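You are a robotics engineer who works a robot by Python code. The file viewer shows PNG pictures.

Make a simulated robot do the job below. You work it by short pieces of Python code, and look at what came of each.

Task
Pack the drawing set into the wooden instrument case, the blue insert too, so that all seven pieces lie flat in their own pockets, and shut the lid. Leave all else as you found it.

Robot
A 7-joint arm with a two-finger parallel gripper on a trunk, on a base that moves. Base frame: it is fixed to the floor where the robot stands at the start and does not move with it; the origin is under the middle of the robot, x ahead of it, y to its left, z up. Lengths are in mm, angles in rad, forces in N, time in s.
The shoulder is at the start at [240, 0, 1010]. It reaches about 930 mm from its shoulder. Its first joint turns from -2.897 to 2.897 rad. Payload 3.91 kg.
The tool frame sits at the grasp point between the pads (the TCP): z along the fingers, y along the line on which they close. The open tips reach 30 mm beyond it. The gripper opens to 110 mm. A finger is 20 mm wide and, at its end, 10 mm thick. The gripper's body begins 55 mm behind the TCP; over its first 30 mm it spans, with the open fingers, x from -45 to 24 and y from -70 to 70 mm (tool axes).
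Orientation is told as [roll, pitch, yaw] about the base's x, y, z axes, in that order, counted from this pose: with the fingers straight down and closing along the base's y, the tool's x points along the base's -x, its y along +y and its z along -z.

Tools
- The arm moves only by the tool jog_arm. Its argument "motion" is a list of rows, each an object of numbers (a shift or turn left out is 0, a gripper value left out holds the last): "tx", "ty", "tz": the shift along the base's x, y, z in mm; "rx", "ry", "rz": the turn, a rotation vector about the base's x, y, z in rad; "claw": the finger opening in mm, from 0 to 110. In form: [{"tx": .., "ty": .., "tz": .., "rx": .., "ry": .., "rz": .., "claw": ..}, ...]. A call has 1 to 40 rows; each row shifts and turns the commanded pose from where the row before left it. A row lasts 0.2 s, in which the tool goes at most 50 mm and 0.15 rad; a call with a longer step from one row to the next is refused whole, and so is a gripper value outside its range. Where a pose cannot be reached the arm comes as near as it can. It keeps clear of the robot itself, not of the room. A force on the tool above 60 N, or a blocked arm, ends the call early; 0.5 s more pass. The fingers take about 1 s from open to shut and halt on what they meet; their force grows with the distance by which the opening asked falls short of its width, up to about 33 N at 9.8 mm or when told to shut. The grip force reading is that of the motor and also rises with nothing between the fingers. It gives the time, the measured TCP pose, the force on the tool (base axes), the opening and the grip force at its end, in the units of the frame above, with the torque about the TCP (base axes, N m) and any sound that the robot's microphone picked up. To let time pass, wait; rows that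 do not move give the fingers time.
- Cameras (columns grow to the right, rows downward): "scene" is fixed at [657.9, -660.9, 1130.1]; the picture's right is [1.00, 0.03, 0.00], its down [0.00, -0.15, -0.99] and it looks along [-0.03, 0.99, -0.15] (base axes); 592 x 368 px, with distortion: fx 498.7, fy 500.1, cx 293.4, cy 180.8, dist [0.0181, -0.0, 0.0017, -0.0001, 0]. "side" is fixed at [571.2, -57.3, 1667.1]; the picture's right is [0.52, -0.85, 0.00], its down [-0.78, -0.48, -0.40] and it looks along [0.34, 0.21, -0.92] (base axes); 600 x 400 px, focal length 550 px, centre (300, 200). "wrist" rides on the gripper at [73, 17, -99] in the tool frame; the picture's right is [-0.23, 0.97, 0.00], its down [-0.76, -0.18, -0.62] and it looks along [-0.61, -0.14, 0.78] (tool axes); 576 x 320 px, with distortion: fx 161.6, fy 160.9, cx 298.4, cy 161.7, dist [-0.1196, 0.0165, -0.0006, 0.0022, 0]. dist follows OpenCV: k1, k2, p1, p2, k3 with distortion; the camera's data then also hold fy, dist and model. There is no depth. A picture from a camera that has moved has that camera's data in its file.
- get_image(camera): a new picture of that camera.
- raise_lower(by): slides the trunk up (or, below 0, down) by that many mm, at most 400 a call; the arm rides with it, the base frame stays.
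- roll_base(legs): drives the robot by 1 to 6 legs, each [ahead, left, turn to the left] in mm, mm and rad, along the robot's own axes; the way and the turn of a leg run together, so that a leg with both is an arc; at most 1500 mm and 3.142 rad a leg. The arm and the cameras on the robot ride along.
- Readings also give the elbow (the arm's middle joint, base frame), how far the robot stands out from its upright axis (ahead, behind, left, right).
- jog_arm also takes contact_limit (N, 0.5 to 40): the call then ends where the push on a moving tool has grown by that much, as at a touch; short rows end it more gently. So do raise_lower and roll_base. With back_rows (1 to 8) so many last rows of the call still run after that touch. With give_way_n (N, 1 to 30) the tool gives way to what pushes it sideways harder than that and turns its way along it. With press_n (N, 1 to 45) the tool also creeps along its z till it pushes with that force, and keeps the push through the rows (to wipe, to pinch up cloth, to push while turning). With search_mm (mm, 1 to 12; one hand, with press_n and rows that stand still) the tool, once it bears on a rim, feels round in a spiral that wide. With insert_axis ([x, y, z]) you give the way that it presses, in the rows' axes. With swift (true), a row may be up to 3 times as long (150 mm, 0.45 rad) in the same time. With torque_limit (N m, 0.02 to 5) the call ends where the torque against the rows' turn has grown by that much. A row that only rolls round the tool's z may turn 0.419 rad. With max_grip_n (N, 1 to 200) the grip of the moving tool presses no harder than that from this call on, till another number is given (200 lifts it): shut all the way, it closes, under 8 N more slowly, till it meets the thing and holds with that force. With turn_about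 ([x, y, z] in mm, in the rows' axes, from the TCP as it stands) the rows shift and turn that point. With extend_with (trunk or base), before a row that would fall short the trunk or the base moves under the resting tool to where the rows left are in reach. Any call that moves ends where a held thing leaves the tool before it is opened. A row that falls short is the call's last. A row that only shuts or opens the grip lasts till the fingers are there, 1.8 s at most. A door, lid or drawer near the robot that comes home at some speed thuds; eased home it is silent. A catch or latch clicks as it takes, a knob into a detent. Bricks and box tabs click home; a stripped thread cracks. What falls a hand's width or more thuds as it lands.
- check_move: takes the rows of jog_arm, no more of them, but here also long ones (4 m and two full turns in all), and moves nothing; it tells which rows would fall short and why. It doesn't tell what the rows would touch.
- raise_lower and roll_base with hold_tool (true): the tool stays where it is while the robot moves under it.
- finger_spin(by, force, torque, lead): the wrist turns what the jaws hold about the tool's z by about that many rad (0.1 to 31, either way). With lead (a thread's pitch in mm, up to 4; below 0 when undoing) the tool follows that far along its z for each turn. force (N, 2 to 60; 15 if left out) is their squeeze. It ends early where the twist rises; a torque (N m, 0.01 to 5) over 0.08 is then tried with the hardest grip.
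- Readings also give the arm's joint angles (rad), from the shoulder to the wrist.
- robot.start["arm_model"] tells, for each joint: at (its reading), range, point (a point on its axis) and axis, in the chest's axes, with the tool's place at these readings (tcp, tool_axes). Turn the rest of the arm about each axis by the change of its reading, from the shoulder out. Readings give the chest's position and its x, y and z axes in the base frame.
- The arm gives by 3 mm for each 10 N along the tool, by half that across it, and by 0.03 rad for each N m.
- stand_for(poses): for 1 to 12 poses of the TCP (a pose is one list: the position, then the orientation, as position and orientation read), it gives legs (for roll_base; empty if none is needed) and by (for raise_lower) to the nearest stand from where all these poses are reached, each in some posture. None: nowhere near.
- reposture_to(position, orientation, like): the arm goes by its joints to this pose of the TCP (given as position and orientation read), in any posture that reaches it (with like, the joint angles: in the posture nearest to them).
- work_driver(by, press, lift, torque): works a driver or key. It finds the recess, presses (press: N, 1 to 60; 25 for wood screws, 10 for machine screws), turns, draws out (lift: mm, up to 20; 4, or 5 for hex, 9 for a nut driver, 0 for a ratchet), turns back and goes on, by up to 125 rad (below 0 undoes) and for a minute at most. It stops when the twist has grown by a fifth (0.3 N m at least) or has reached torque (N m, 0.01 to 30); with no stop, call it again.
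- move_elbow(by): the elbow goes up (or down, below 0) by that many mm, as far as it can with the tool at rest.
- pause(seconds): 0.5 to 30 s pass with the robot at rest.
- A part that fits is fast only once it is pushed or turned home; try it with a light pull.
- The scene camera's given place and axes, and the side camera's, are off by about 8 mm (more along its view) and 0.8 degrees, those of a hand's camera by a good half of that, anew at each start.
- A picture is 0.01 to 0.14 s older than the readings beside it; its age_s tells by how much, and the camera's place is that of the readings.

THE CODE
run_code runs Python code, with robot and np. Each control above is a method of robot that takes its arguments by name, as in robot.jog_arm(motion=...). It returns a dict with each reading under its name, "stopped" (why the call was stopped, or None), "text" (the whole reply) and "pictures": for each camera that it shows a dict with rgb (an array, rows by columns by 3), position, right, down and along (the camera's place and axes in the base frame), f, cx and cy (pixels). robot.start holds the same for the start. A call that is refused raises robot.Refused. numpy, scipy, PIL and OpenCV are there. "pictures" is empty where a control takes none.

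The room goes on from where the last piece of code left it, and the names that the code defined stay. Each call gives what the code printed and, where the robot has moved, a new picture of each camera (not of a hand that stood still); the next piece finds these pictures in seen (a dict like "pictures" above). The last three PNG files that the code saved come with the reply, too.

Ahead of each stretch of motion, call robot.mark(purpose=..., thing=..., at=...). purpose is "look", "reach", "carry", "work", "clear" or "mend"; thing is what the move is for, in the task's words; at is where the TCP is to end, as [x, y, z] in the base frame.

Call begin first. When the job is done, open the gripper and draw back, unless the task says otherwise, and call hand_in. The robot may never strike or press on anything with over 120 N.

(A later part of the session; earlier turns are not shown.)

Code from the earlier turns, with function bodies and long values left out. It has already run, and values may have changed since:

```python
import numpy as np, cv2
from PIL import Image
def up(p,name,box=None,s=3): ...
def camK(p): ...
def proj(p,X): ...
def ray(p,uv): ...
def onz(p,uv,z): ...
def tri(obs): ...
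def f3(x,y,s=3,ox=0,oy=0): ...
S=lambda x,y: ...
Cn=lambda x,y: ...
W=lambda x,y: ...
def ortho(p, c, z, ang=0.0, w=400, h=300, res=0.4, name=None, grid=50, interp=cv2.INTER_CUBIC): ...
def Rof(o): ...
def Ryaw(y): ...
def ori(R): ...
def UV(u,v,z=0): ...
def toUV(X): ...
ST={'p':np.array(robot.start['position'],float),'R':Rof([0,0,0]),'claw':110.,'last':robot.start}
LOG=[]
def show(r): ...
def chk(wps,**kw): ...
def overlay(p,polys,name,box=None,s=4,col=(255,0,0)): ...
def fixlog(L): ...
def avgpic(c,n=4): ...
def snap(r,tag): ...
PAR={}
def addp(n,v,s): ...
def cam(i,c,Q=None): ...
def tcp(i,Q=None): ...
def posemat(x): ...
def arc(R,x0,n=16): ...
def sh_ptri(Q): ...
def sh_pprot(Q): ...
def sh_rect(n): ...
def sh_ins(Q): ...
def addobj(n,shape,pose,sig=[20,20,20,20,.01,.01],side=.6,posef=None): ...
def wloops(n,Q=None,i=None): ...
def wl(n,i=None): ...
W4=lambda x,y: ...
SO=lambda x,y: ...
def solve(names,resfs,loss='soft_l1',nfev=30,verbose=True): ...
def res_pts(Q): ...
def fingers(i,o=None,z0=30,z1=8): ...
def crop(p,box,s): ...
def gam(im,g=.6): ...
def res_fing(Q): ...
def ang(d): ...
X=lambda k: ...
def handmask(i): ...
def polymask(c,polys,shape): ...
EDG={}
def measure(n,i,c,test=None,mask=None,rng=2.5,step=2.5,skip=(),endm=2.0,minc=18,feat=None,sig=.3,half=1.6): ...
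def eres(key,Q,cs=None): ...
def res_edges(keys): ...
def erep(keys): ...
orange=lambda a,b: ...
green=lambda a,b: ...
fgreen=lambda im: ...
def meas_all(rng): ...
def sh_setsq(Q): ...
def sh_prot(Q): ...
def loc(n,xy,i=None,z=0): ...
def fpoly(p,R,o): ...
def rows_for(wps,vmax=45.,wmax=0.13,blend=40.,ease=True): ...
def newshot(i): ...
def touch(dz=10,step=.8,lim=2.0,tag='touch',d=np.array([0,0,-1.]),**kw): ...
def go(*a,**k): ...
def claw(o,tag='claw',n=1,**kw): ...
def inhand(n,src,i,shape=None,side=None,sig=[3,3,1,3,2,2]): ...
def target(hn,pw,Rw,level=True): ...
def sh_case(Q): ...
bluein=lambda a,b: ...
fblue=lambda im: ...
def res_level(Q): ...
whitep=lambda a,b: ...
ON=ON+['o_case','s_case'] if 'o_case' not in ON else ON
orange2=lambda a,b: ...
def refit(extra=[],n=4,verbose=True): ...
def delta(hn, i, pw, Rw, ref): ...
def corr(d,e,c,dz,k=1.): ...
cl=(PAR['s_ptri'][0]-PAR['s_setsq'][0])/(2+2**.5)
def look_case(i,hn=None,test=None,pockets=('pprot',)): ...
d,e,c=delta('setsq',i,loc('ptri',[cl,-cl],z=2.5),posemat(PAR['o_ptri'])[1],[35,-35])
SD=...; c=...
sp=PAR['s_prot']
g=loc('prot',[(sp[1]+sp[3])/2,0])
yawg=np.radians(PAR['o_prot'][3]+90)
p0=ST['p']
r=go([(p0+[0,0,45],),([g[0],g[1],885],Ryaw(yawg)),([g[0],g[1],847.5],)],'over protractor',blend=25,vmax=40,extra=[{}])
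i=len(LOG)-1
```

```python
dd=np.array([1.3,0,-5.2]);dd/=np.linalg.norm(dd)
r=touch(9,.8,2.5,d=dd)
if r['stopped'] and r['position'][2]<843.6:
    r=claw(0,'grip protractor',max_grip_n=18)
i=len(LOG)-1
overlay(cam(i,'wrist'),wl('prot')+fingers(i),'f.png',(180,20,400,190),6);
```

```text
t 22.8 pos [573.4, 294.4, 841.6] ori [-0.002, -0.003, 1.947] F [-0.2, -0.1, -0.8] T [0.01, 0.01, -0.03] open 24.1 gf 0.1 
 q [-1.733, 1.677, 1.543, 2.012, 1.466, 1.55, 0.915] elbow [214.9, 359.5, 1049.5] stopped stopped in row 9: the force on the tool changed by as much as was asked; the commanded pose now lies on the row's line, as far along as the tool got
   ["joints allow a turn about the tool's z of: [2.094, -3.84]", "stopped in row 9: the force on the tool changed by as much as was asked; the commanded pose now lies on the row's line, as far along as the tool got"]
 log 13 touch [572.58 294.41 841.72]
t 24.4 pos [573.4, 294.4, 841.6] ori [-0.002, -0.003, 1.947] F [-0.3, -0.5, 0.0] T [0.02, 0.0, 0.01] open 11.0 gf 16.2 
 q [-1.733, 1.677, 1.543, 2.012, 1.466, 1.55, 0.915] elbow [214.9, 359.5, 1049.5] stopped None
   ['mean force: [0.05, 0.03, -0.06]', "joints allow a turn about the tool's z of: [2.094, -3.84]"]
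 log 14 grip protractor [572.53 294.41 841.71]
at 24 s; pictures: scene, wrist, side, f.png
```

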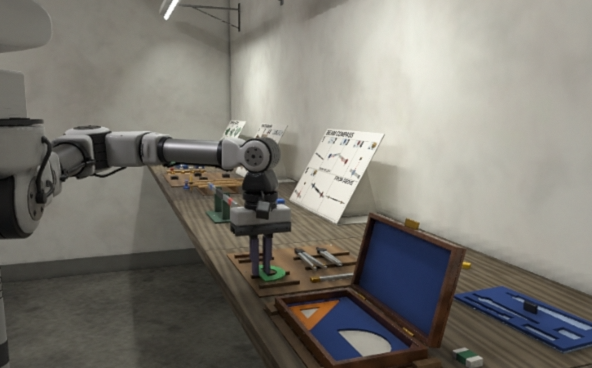

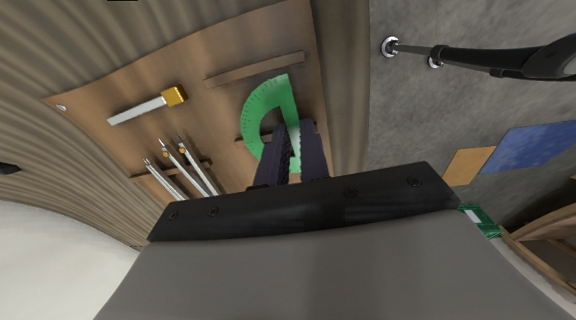

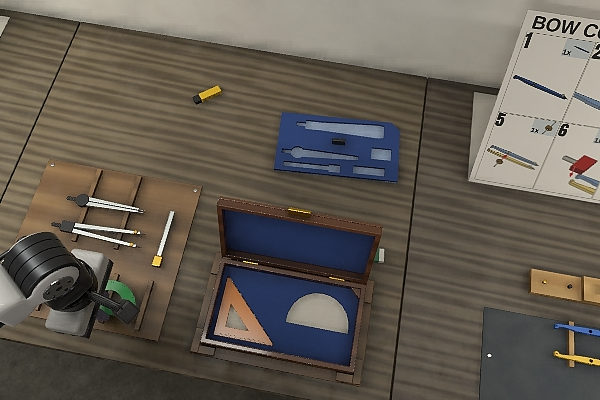

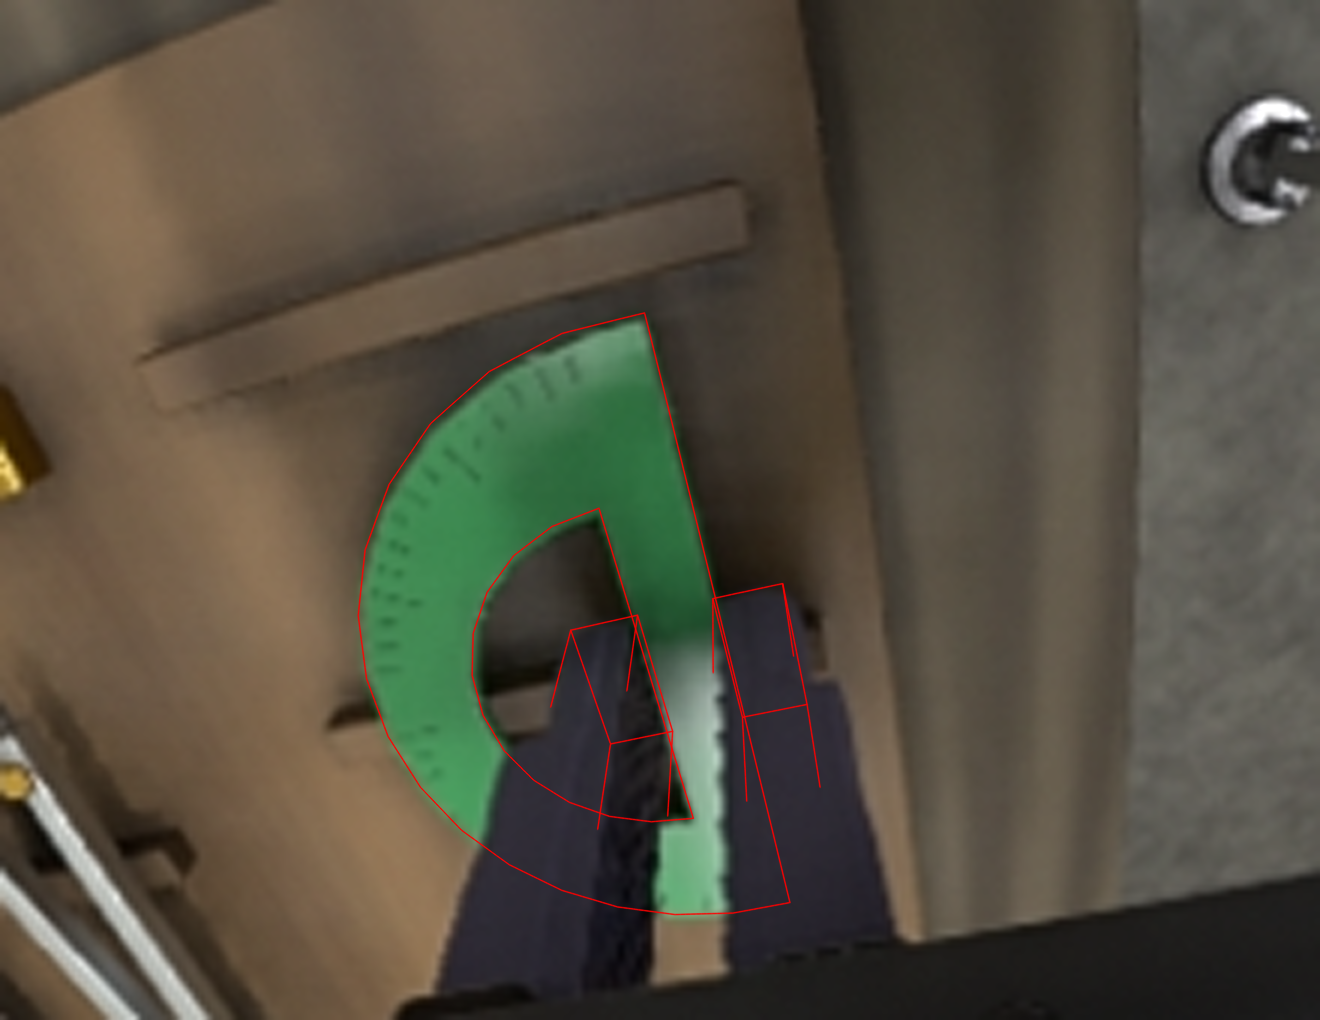

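```python
GRP={'ptri':'pk','pprot':'pk','case':'cs'}
for gname in('pk','cs','pc'): addp('bias_'+gname,[0,0,0],.2)
CI={'wrist':0,'side':1,'scene':2}
_eres=eres
def eres(key,Q,cs=None):
    r=_eres(key,Q,cs);b=Q.get('bias_'+GRP.get(key[0],'pc'))
    return r+b[CI[key[2]]] if b is not None else r
_res_level=res_level
def res_level(Q): return np.r_[_res_level(Q),(Q['o_ptri'][2]-(tcp(11,Q)[0][2]-30))/.15]
ON=ON+['bias_pk','bias_cs','bias_pc']
for rng in(2.5,1.5):
    measure('prot',13,'wrist',green,rng=rng);solve(['dp13'],[res_edges([('prot',13,'wrist')])],verbose=False)
PAR['dp14']=PAR['dp13'].copy()
inhand('prot','prot',14)
for rng in(2.5,1.5):
    measure('prot_h',14,'wrist',green,rng=rng);solve(['h_prot'],[res_edges([('prot_h',14,'wrist')])],verbose=False)
SD=refit(['h_setsq','h_prot'],n=4)
for n in ['wrist','side','scene','fing']+ON+['h_setsq','h_prot']: print(n,PAR[n],SD[n])
def prot_goal():
    R,x0=PAR['s_prot'][:2];Rp,xp=PAR['s_pprot'][:2]
    return loc('pprot',[((Rp+xp)-(R+x0))/2,0],z=2.5),posemat(PAR['o_pprot'])[1]
pT,RT=target('prot',*prot_goal());print(pT,ori(RT))
robot.mark(purpose='carry',thing='protractor',at=pT.round(1).tolist())
p0=ST['p'];pT[2]=843.4
r=go([(p0+[0,0,45],),(pT+[0,0,45],RT),(pT+[0,0,7],)],'over prot pocket',blend=25,vmax=40,extra=[{}])
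i=len(LOG)-1
green2=lambda a,b:a[1]>a[0]+15 and a[1]>a[2]+10 and b[1]<max(b[0],b[2])+8
look_case(i,'prot',green2,pockets=())
d,e,c=delta('prot',i,*prot_goal(),[17,0])
Image.fromarray(gam(overlay(cam(i,'wrist'),wl('prot_h',i)+wl('pprot')+wl('case'),None,(130,10,400,190),6),.7)).save('f.png')
Image.fromarray(gam(overlay(cam(i,'scene'),wl('prot_h',i)+wl('pprot'),None,(320,300,420,365),14),.6)).save('g.png')
```

```text
cost 1049.2226065089662 5697 it 3
wrist [-8.2   1.03 -1.53 -2.33 -4.55 -0.64] [0.24 0.16 0.29 0.77 0.98 0.96]
side [-2.1  -0.24  6.27 -6.49 -8.8   2.19] [3.07 2.14 1.39 2.51 3.51 0.92]
scene [ 0.23  6.46 -0.18 11.85 -5.73 -6.16] [1.18 1.47 1.49 1.3  1.73 1.19]
fing [ 1.36  9.25 29.87] [0.14 0.12 0.34]
o_setsq [496.71 434.14 815.88  20.88   0.19  -0.02] [0.26 0.35 0.39 0.06 0.15 0.14]
o_prot [572.06 293.15 815.79  21.39  -0.04  -0.18] [0.21 0.23 0.32 0.06 0.08 0.14]
o_ptri [629.97 128.52 813.02  20.98  -0.    -0.  ] [0.25 0.24 0.26 0.06 0.01 0.01]
o_pprot [728.77   0.64 813.    20.97  -0.    -0.  ] [0.33 0.29 0.27 0.06 0.01 0.01]
s_setsq [94.88 14.85  0.46 37.25] [0.23 0.08 0.28 0.16]
s_prot [47.95 -5.75 26.12  6.09  0.55  6.2   0.  ] [0.08 0.08 0.07 0.08 0.24 0.1  0.  ]
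s_ptri [97.36  2.55] [0.36 0.25]
s_pprot [48.69 -6.41  2.54] [0.11 0.11 0.24]
o_case [713.92  50.61 826.52  20.98   0.     0.  ] [0.3  0.26 0.37 0.06 0.01 0.01]
s_case [119.93 220.    14.77  12.88] [0.32 0.48 0.15 0.35]
bias_pk [-0.05 -0.11 -0.01] [0.06 0.06 0.07]
bias_cs [-0.08  0.   -0.16] [0.09 0.2  0.1 ]
bias_pc [ 0.07 -0.02  0.05] [0.04 0.04 0.05]
h_setsq [  0.05  57.29 -26.15 -44.91   1.24  -0.53] [0.26 0.16 0.4  0.1  0.52 0.26]
h_prot [ -0.49   0.24 -26.89 -90.07   0.28  -0.59] [0.23 0.17 0.54 0.2  0.46 0.58]
[728.86   1.2  842.39] [0.   0.   1.94]
t 27.3 pos [728.8, 1.8, 850.9] ori [-0.001, -0.004, 1.94] F [0.3, -0.1, 0.5] T [0.0, 0.0, 0.01] open 11.0 gf 16.2 
 q [-0.929, 1.763, 1.599, 1.847, 1.396, 1.496, 0.295] elbow [479.6, 264.0, 1076.7] stopped None
   ["joints allow a turn about the tool's z of: [2.618, -3.316]"]
 log 15 over prot pocket err [-0.06  0.6   0.5 ]
  mean pose [728.39   2.21 851.52] [  -0.74   -3.73 1939.78]
('case', 15, 'wrist') 78 mean 0.01 rms 0.31
('prot_h', 15, 'wrist') 71 mean -0.01 rms 0.15
tcp [728.18   2.33 851.22] [  -0.37   -3.14 1939.31] cmd [728.86   1.2  850.4 ] [ -0.51   0.25 -26.74 -90.16   0.32  -0.38]
delta at ref [ 0.69 -1.18 -9.09] turn mrad [-10.63   3.33   0.45]
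at 27 s; pictures: scene, wrist, side, f.png, g.png
```

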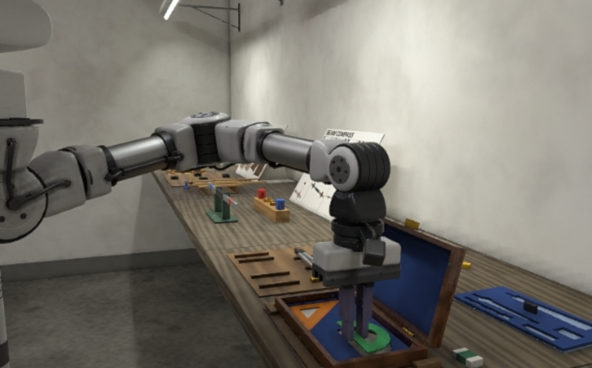

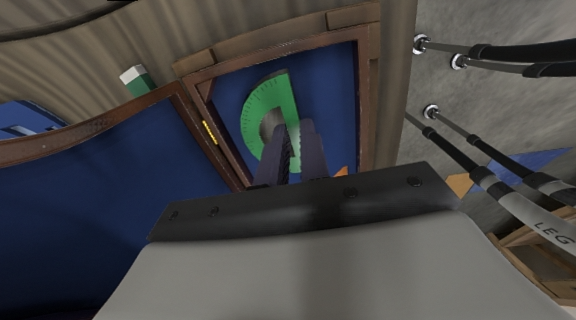

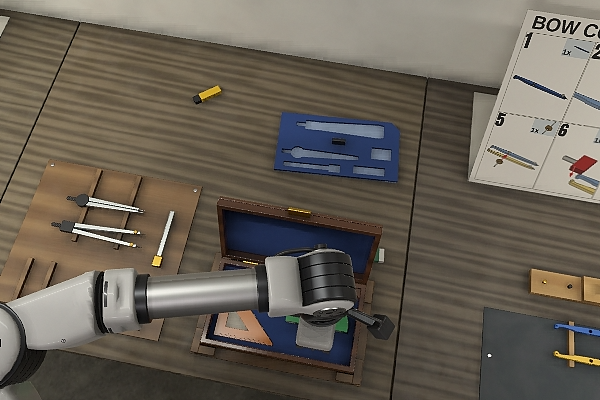

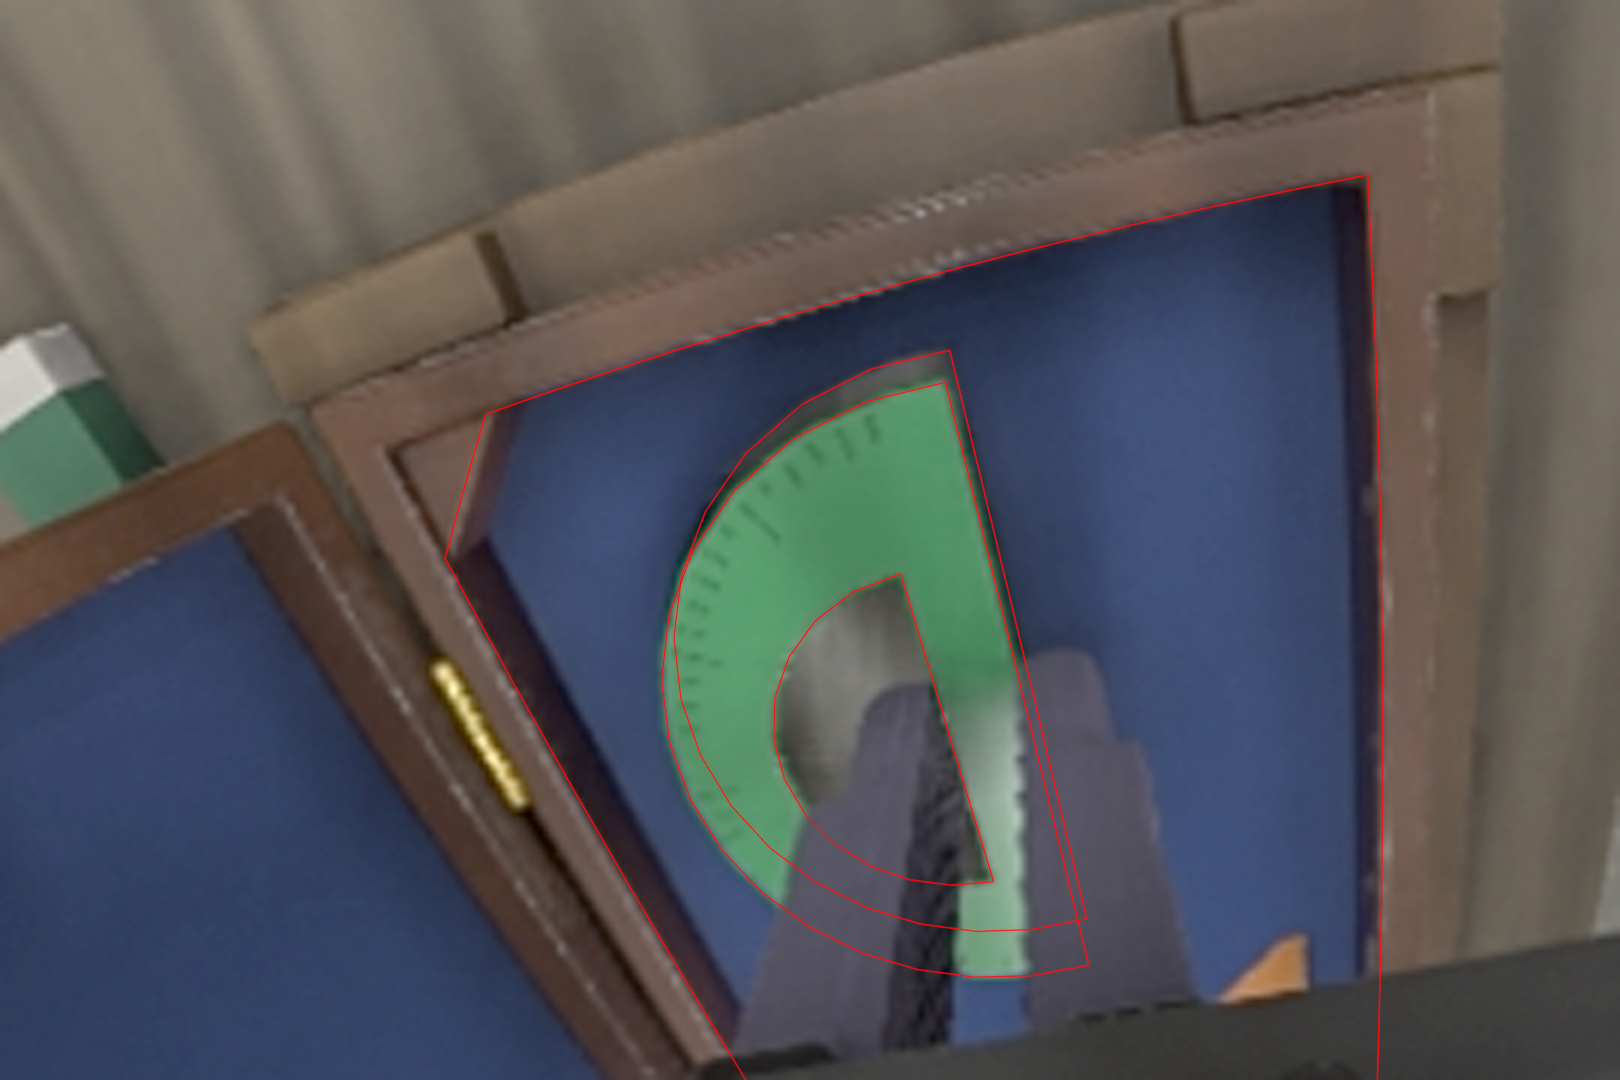

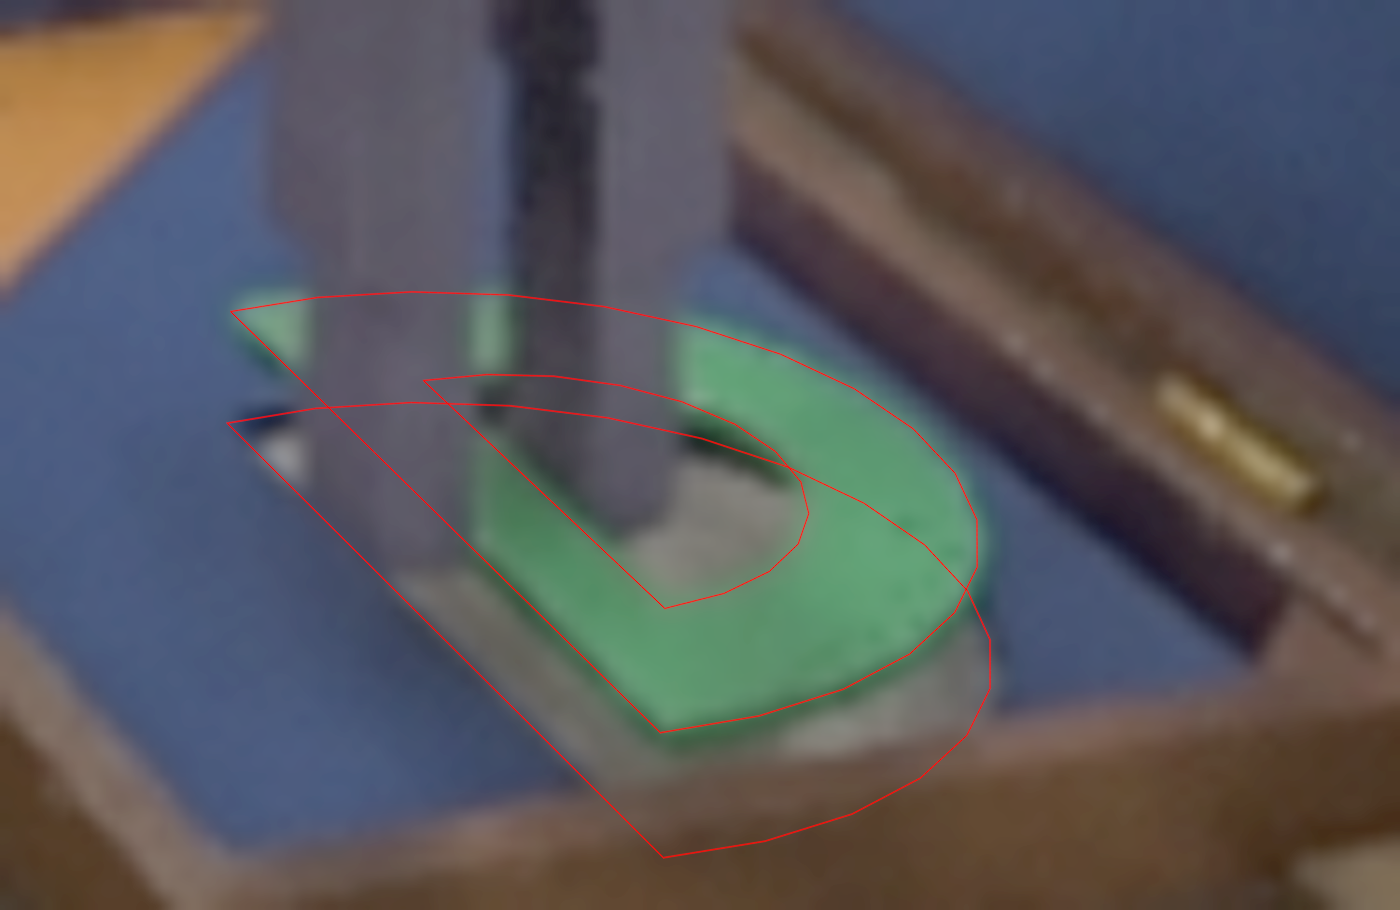

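```python
r=go([corr(d,e,c,843.7-ST['p'][2])],'low over prot pocket',vmax=4,extra=[{},{}])
i=len(LOG)-1
look_case(i,'prot',green2,pockets=())
d,e,c=delta('prot',i,*prot_goal(),[17,0])
Image.fromarray(np.hstack([gam(crop(LOG[i]['pics']['wrist'],(225,55,335,185),7),.6),gam(overlay(cam(i,'wrist'),wl('pprot'),None,(225,55,335,185),7),.6)])).save('f.png')
Image.fromarray(gam(crop(LOG[i]['pics']['scene'],(320,300,420,365),14),.6)).save('g.png')
```

```text
t 28.4 pos [728.8, 0.1, 843.7] ori [0.001, -0.004, 1.94] F [-0.7, 0.1, 1.1] T [0.03, 0.0, 0.01] open 11.0 gf 16.3 
 q [-0.927, 1.752, 1.613, 1.848, 1.408, 1.485, 0.291] elbow [481.0, 259.9, 1076.2] stopped None
   ['mean force: [-0.13, 0.02, -0.34]', "joints allow a turn about the tool's z of: [2.618, -3.316]"]
 log 16 low over prot pocket err [-0.75  0.09  0.  ]
  mean pose [727.89   0.12 843.83] [   0.5    -3.3  1939.06]
('case', 16, 'wrist') 77 mean -0.02 rms 0.38
('prot_h', 16, 'wrist') 70 mean 0.03 rms 0.20
tcp [728.     1.24 843.91] [   0.54   -2.55 1938.93] cmd [729.55   0.01 843.7 ] [ -0.49   0.22 -26.81 -90.14   0.42  -0.29]
delta at ref [ 0.87 -0.09 -1.67] turn mrad [-10.87   0.56   0.49]
at 28 s; pictures: scene, wrist, side, f.png, g.png
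```

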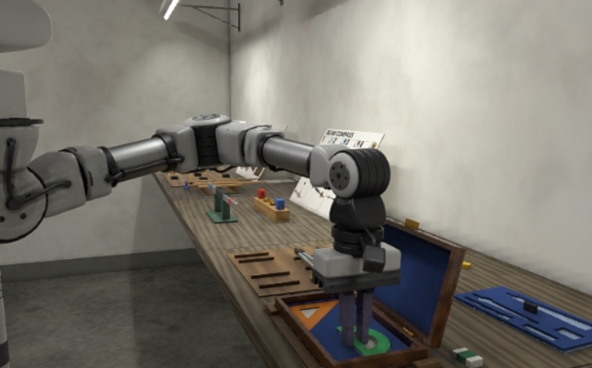

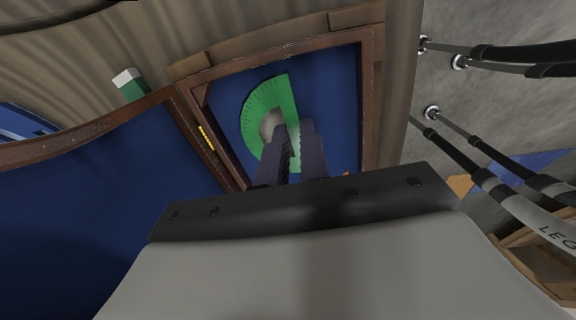

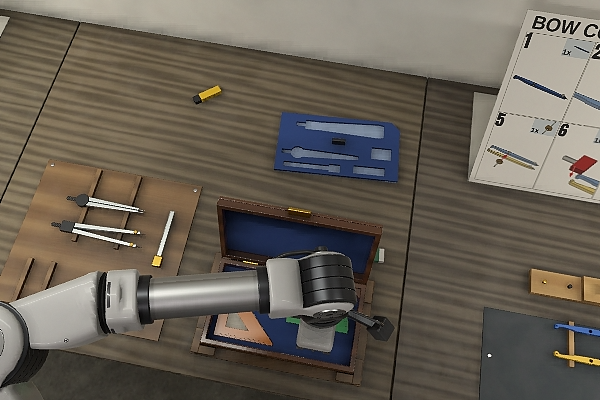

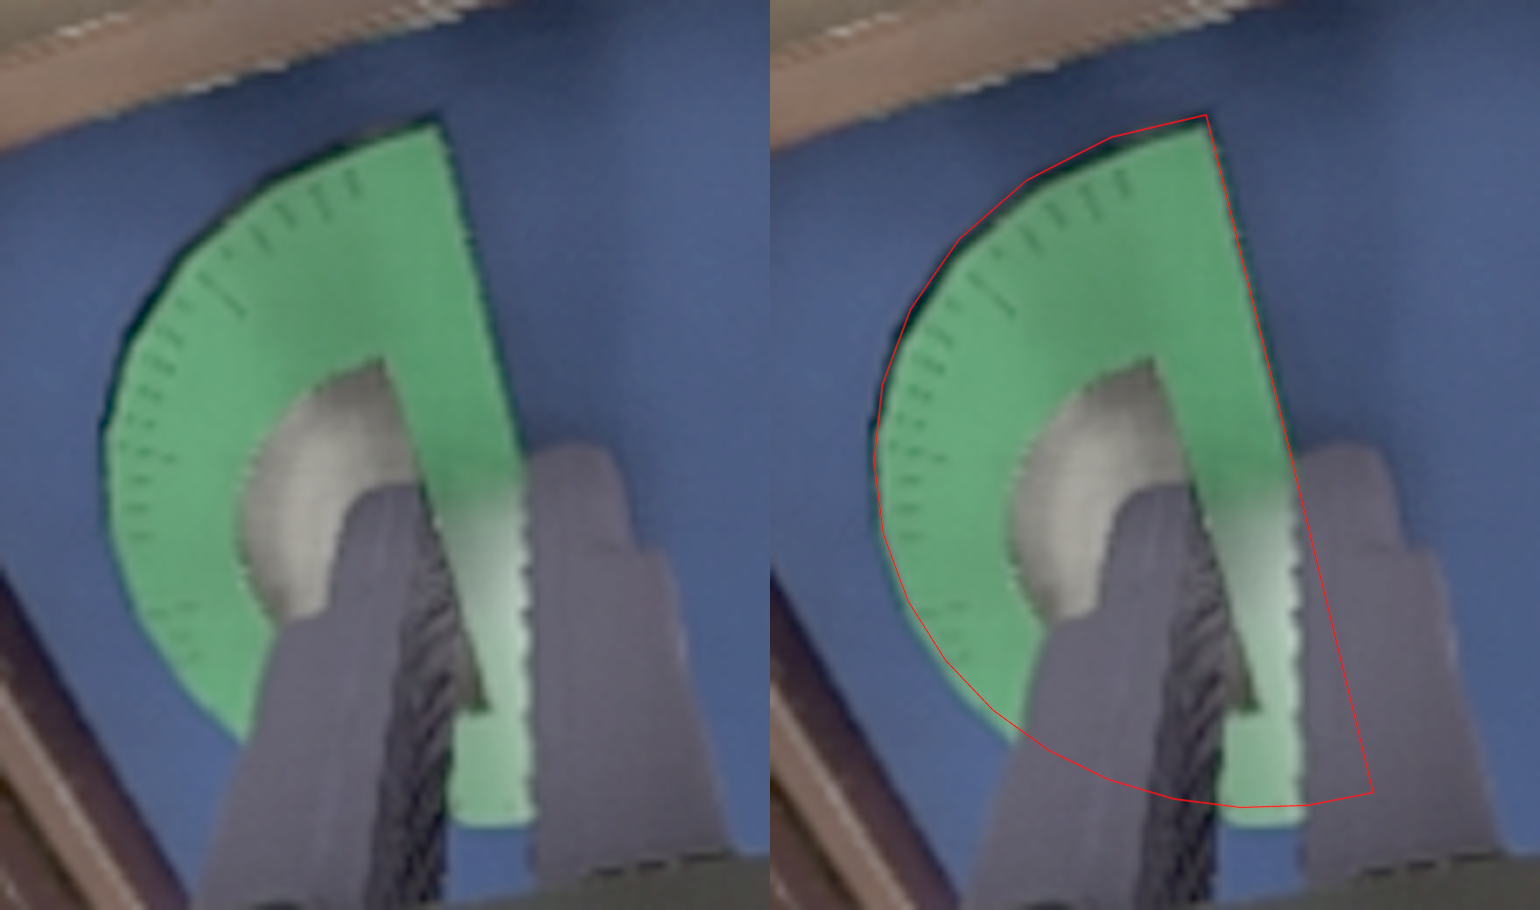

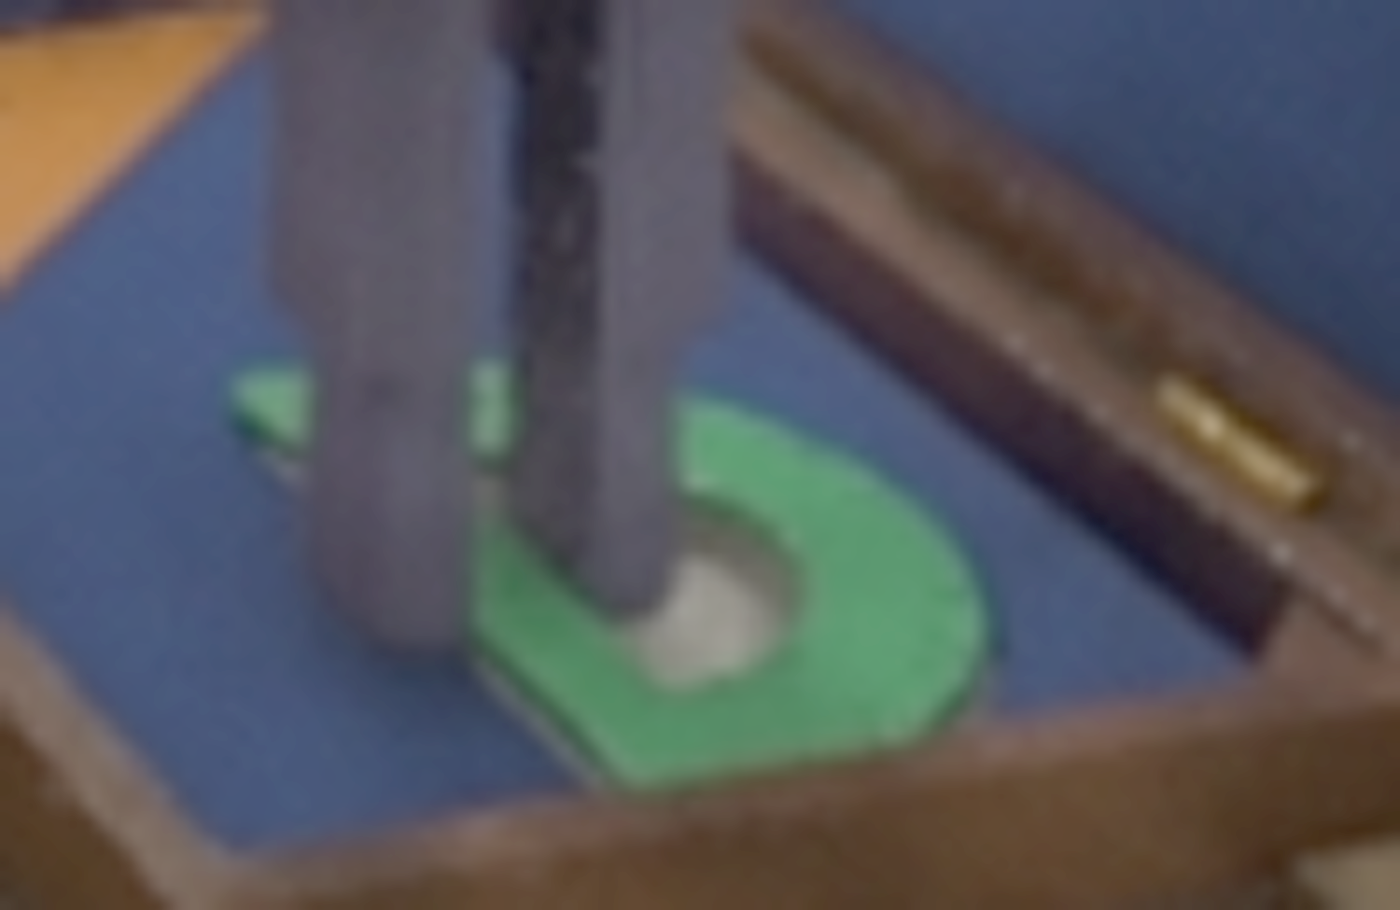

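```python
r=go([corr(d,e,c,-.3,k=.9)],'trim',vmax=4,extra=[{},{}])
i=len(LOG)-1
look_case(i,'prot',green2,pockets=())
d,e,c=delta('prot',i,*prot_goal(),[17,0])
if np.hypot(d[0],d[1])<.5:
    robot.mark(purpose='clear',thing='protractor',at=(ST['p']+[0,0,45]).round(1).tolist())
    r=claw(18,'release protractor');i=len(LOG)-1
Image.fromarray(np.hstack([gam(crop(LOG[i]['pics']['wrist'],(225,55,335,185),7),.6),gam(overlay(cam(i,'wrist'),wl('pprot'),None,(225,55,335,185),7),.6)])).save('f.png')
Image.fromarray(gam(crop(LOG[i]['pics']['scene'],(320,300,420,365),14),.6)).save('g.png')
```

```text
t 29.1 pos [729.5, -0.2, 843.2] ori [0.001, -0.004, 1.94] F [-0.3, -0.6, -0.1] T [0.02, 0.02, 0.02] open 11.0 gf 15.6 
 q [-0.925, 1.752, 1.613, 1.845, 1.408, 1.485, 0.293] elbow [481.1, 262.3, 1076.8] stopped None
   ['mean force: [0.31, 0.44, -0.29]', "joints allow a turn about the tool's z of: [2.618, -3.316]"]
 log 17 trim err [-0.84 -0.12 -0.2 ]
  mean pose [729.07   0.3  843.67] [   0.36   -3.08 1939.63]
('case', 17, 'wrist') 82 mean -0.01 rms 0.36
('prot_h', 17, 'wrist') 70 mean -0.00 rms 0.20
tcp [728.94   1.24 843.84] [   0.52   -2.23 1939.43] cmd [730.34  -0.08 843.4 ] [ -0.48   0.22 -26.88 -90.15   0.5   -0.38]
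delta at ref [-0.07 -0.11 -1.56] turn mrad [-12.47   1.81   0.07]
t 30.1 pos [729.5, -0.2, 843.2] ori [0.001, -0.004, 1.94] F [0.1, -0.6, -0.5] T [0.03, 0.0, 0.0] open 18.0 gf 0.1 
 q [-0.925, 1.752, 1.613, 1.845, 1.408, 1.485, 0.293] elbow [481.1, 262.3, 1076.8] stopped None
   ['mean force: [0.03, -0.08, 0.16]', "joints allow a turn about the tool's z of: [2.618, -3.316]"]
 log 18 release protractor [729.07   0.3  843.67]
at 30 s; pictures: scene, wrist, side, f.png, g.png
```

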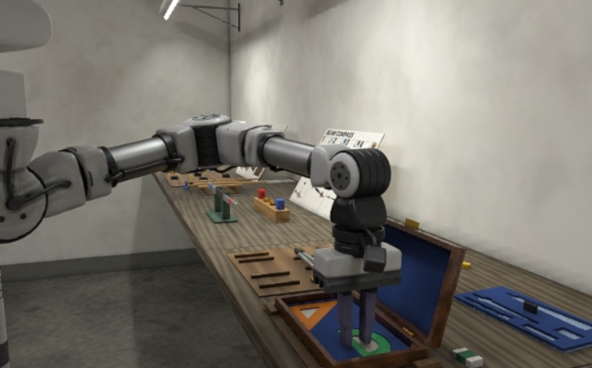

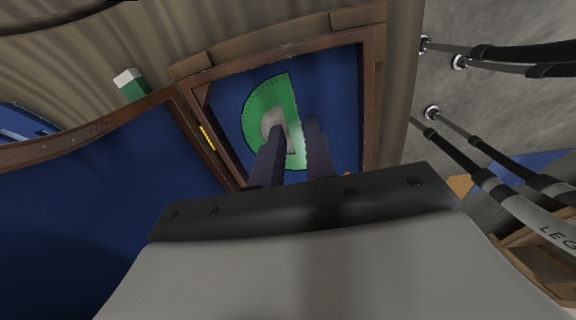

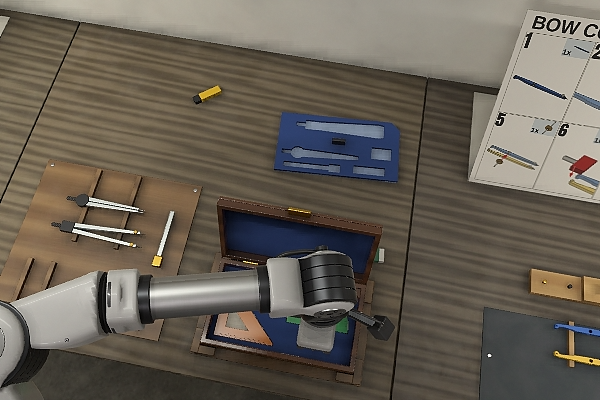

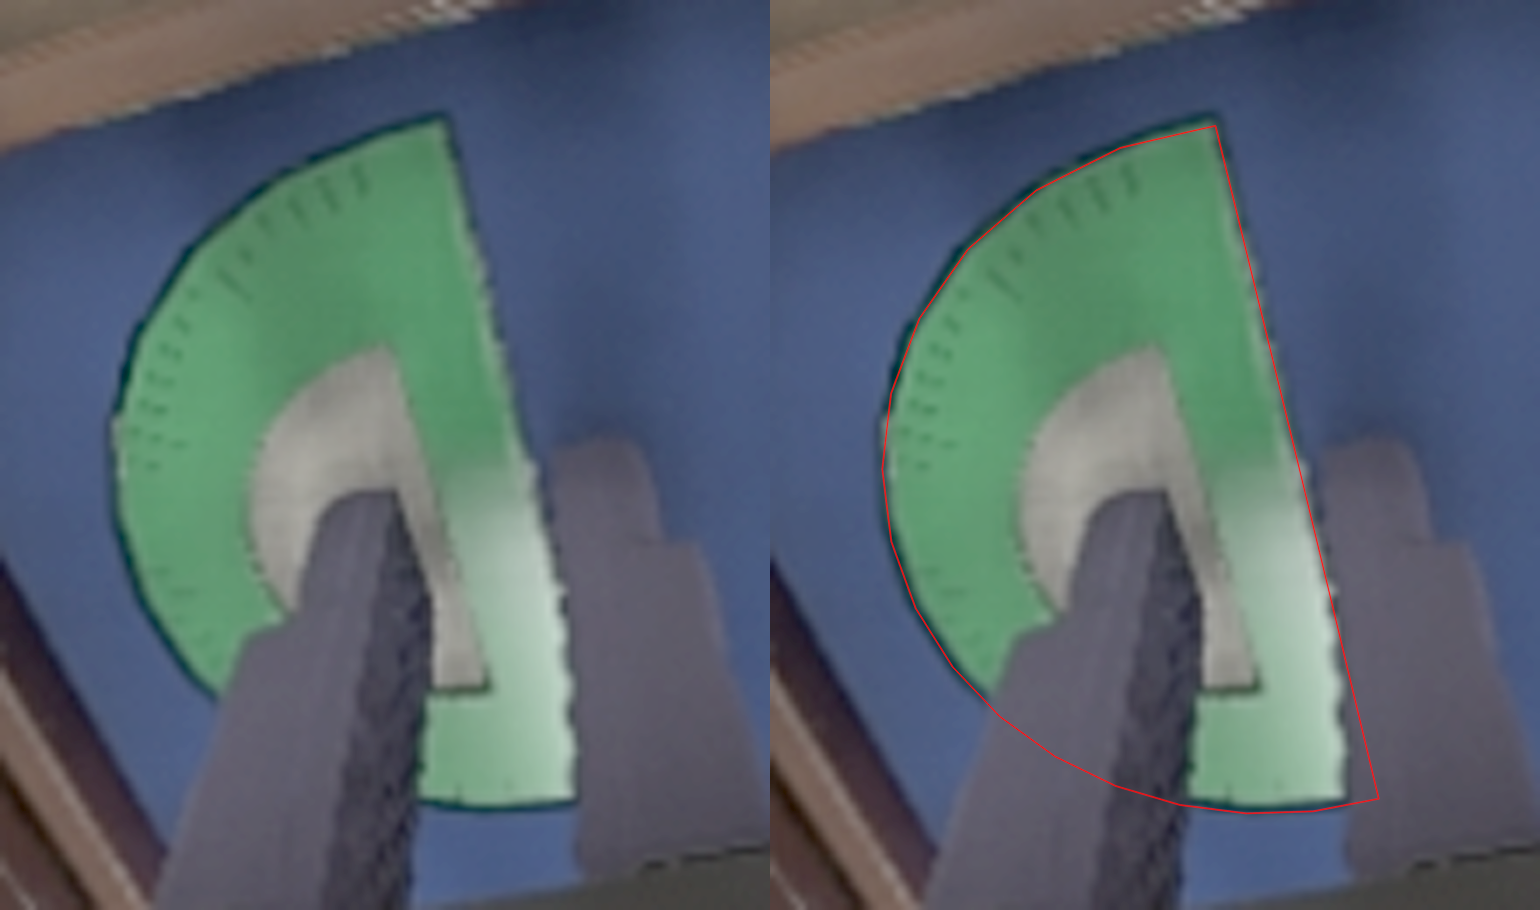

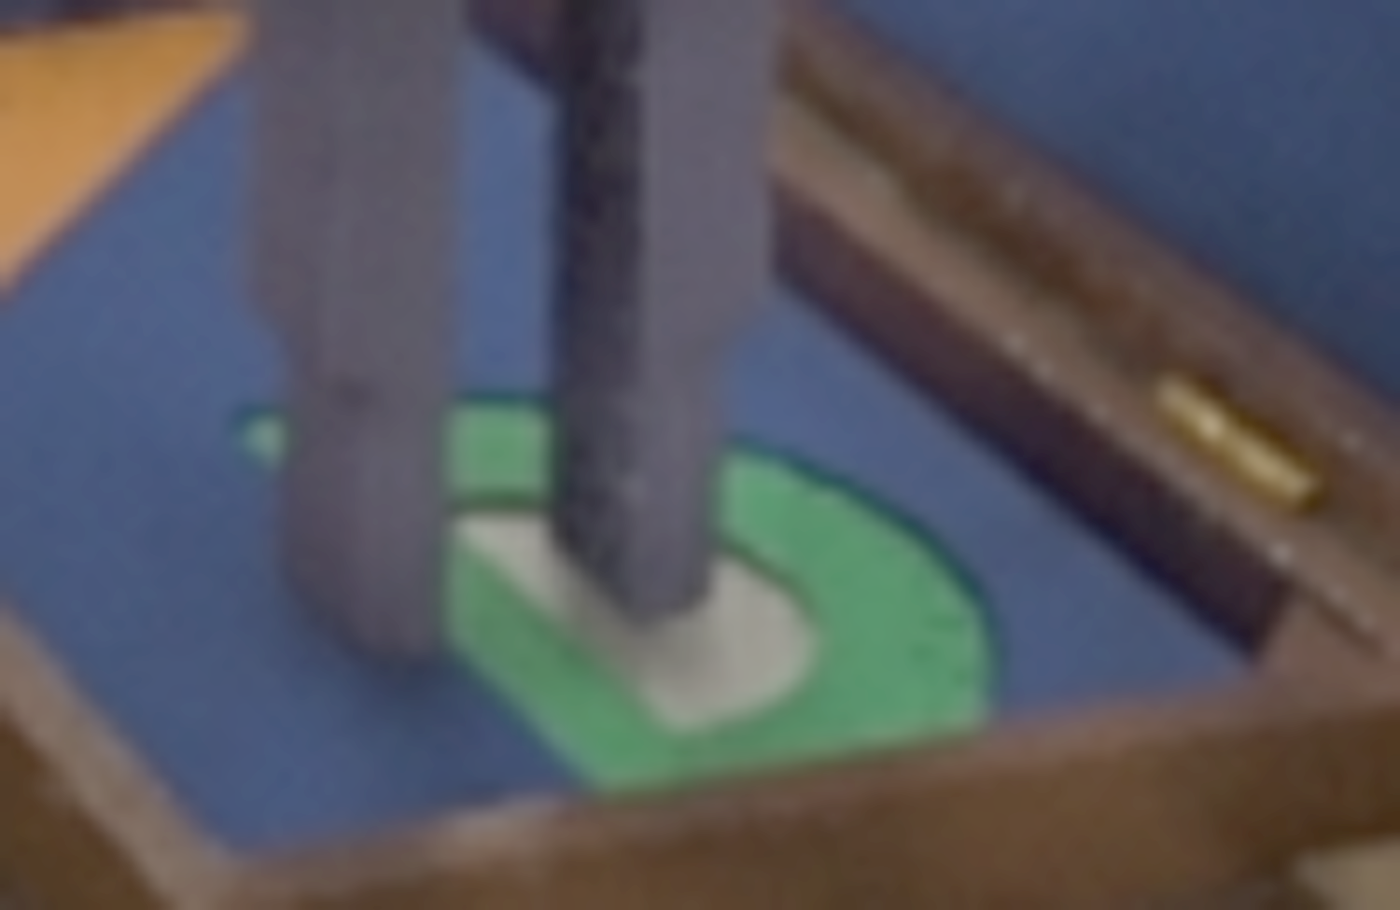

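```python
TA=np.radians(20.98)
eu=np.array([np.cos(TA),np.sin(TA),0]); ev=np.array([-np.sin(TA),np.cos(TA),0])
def gridded(p,c,z,ang,w,h,res,step=10):
    im,tp,txy=ortho(p,c,z,ang,w,h,res);im=im.copy()
    nx,ny=im.shape[1],im.shape[0]
    for k in np.arange(-int(w/2/step)*step,w/2,step):
        x=int(round(nx/2-.5+k/res));cv2.line(im,(x,0),(x,10),(255,255,0),1);cv2.putText(im,'%d'%-k,(x-12,24),0,.4,(255,255,0),1)
    for k in np.arange(-int(h/2/step)*step,h/2,step):
        y=int(round(ny/2-.5-k/res));cv2.line(im,(0,y),(10,y),(255,255,0),1);cv2.putText(im,'%d'%k,(12,y+4),0,.4,(255,255,0),1)
    return im
side0=dict(cam(0,'side'));side0['rgb']=np.round(np.mean([LOG[k]['pics']['side']['rgb'] for k in range(0,19)],0)).astype(np.uint8)
print(onz(side0,[S(822,507),S(846,337),S(1180,370),S(1200,393),S(1194,545)],806))
Image.fromarray(gam(gridded(side0,[1022,133],805,np.radians(25),250,150,.15625),.75)).save('f.png')
sideb=dict(cam(0,'side'));sideb['rgb']=np.round(np.mean([LOG[k]['pics']['side']['rgb'] for k in(0,3,4,5,6,15,16,17,18)],0)).astype(np.uint8)
print(toUV([690,400]))
Image.fromarray(gridded(sideb,UV(790,110),818,TA,250,150,.15625)).save('g.png')
Image.fromarray(np.vstack([gridded(cam(k,'wrist'),UV(790,110),818,TA,250,130,.15625) for k in(4,12)])).save('h.png')
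```

```text
[[ 923.23  205.11  806.  ]
 [1029.84  256.08  806.  ]
 [1118.32   69.85  806.  ]
 [1110.34   51.89  806.  ]
 [1017.24    7.39  806.  ]]
[787.47 126.43]
at 30 s; pictures: f.png, g.png, h.png
```

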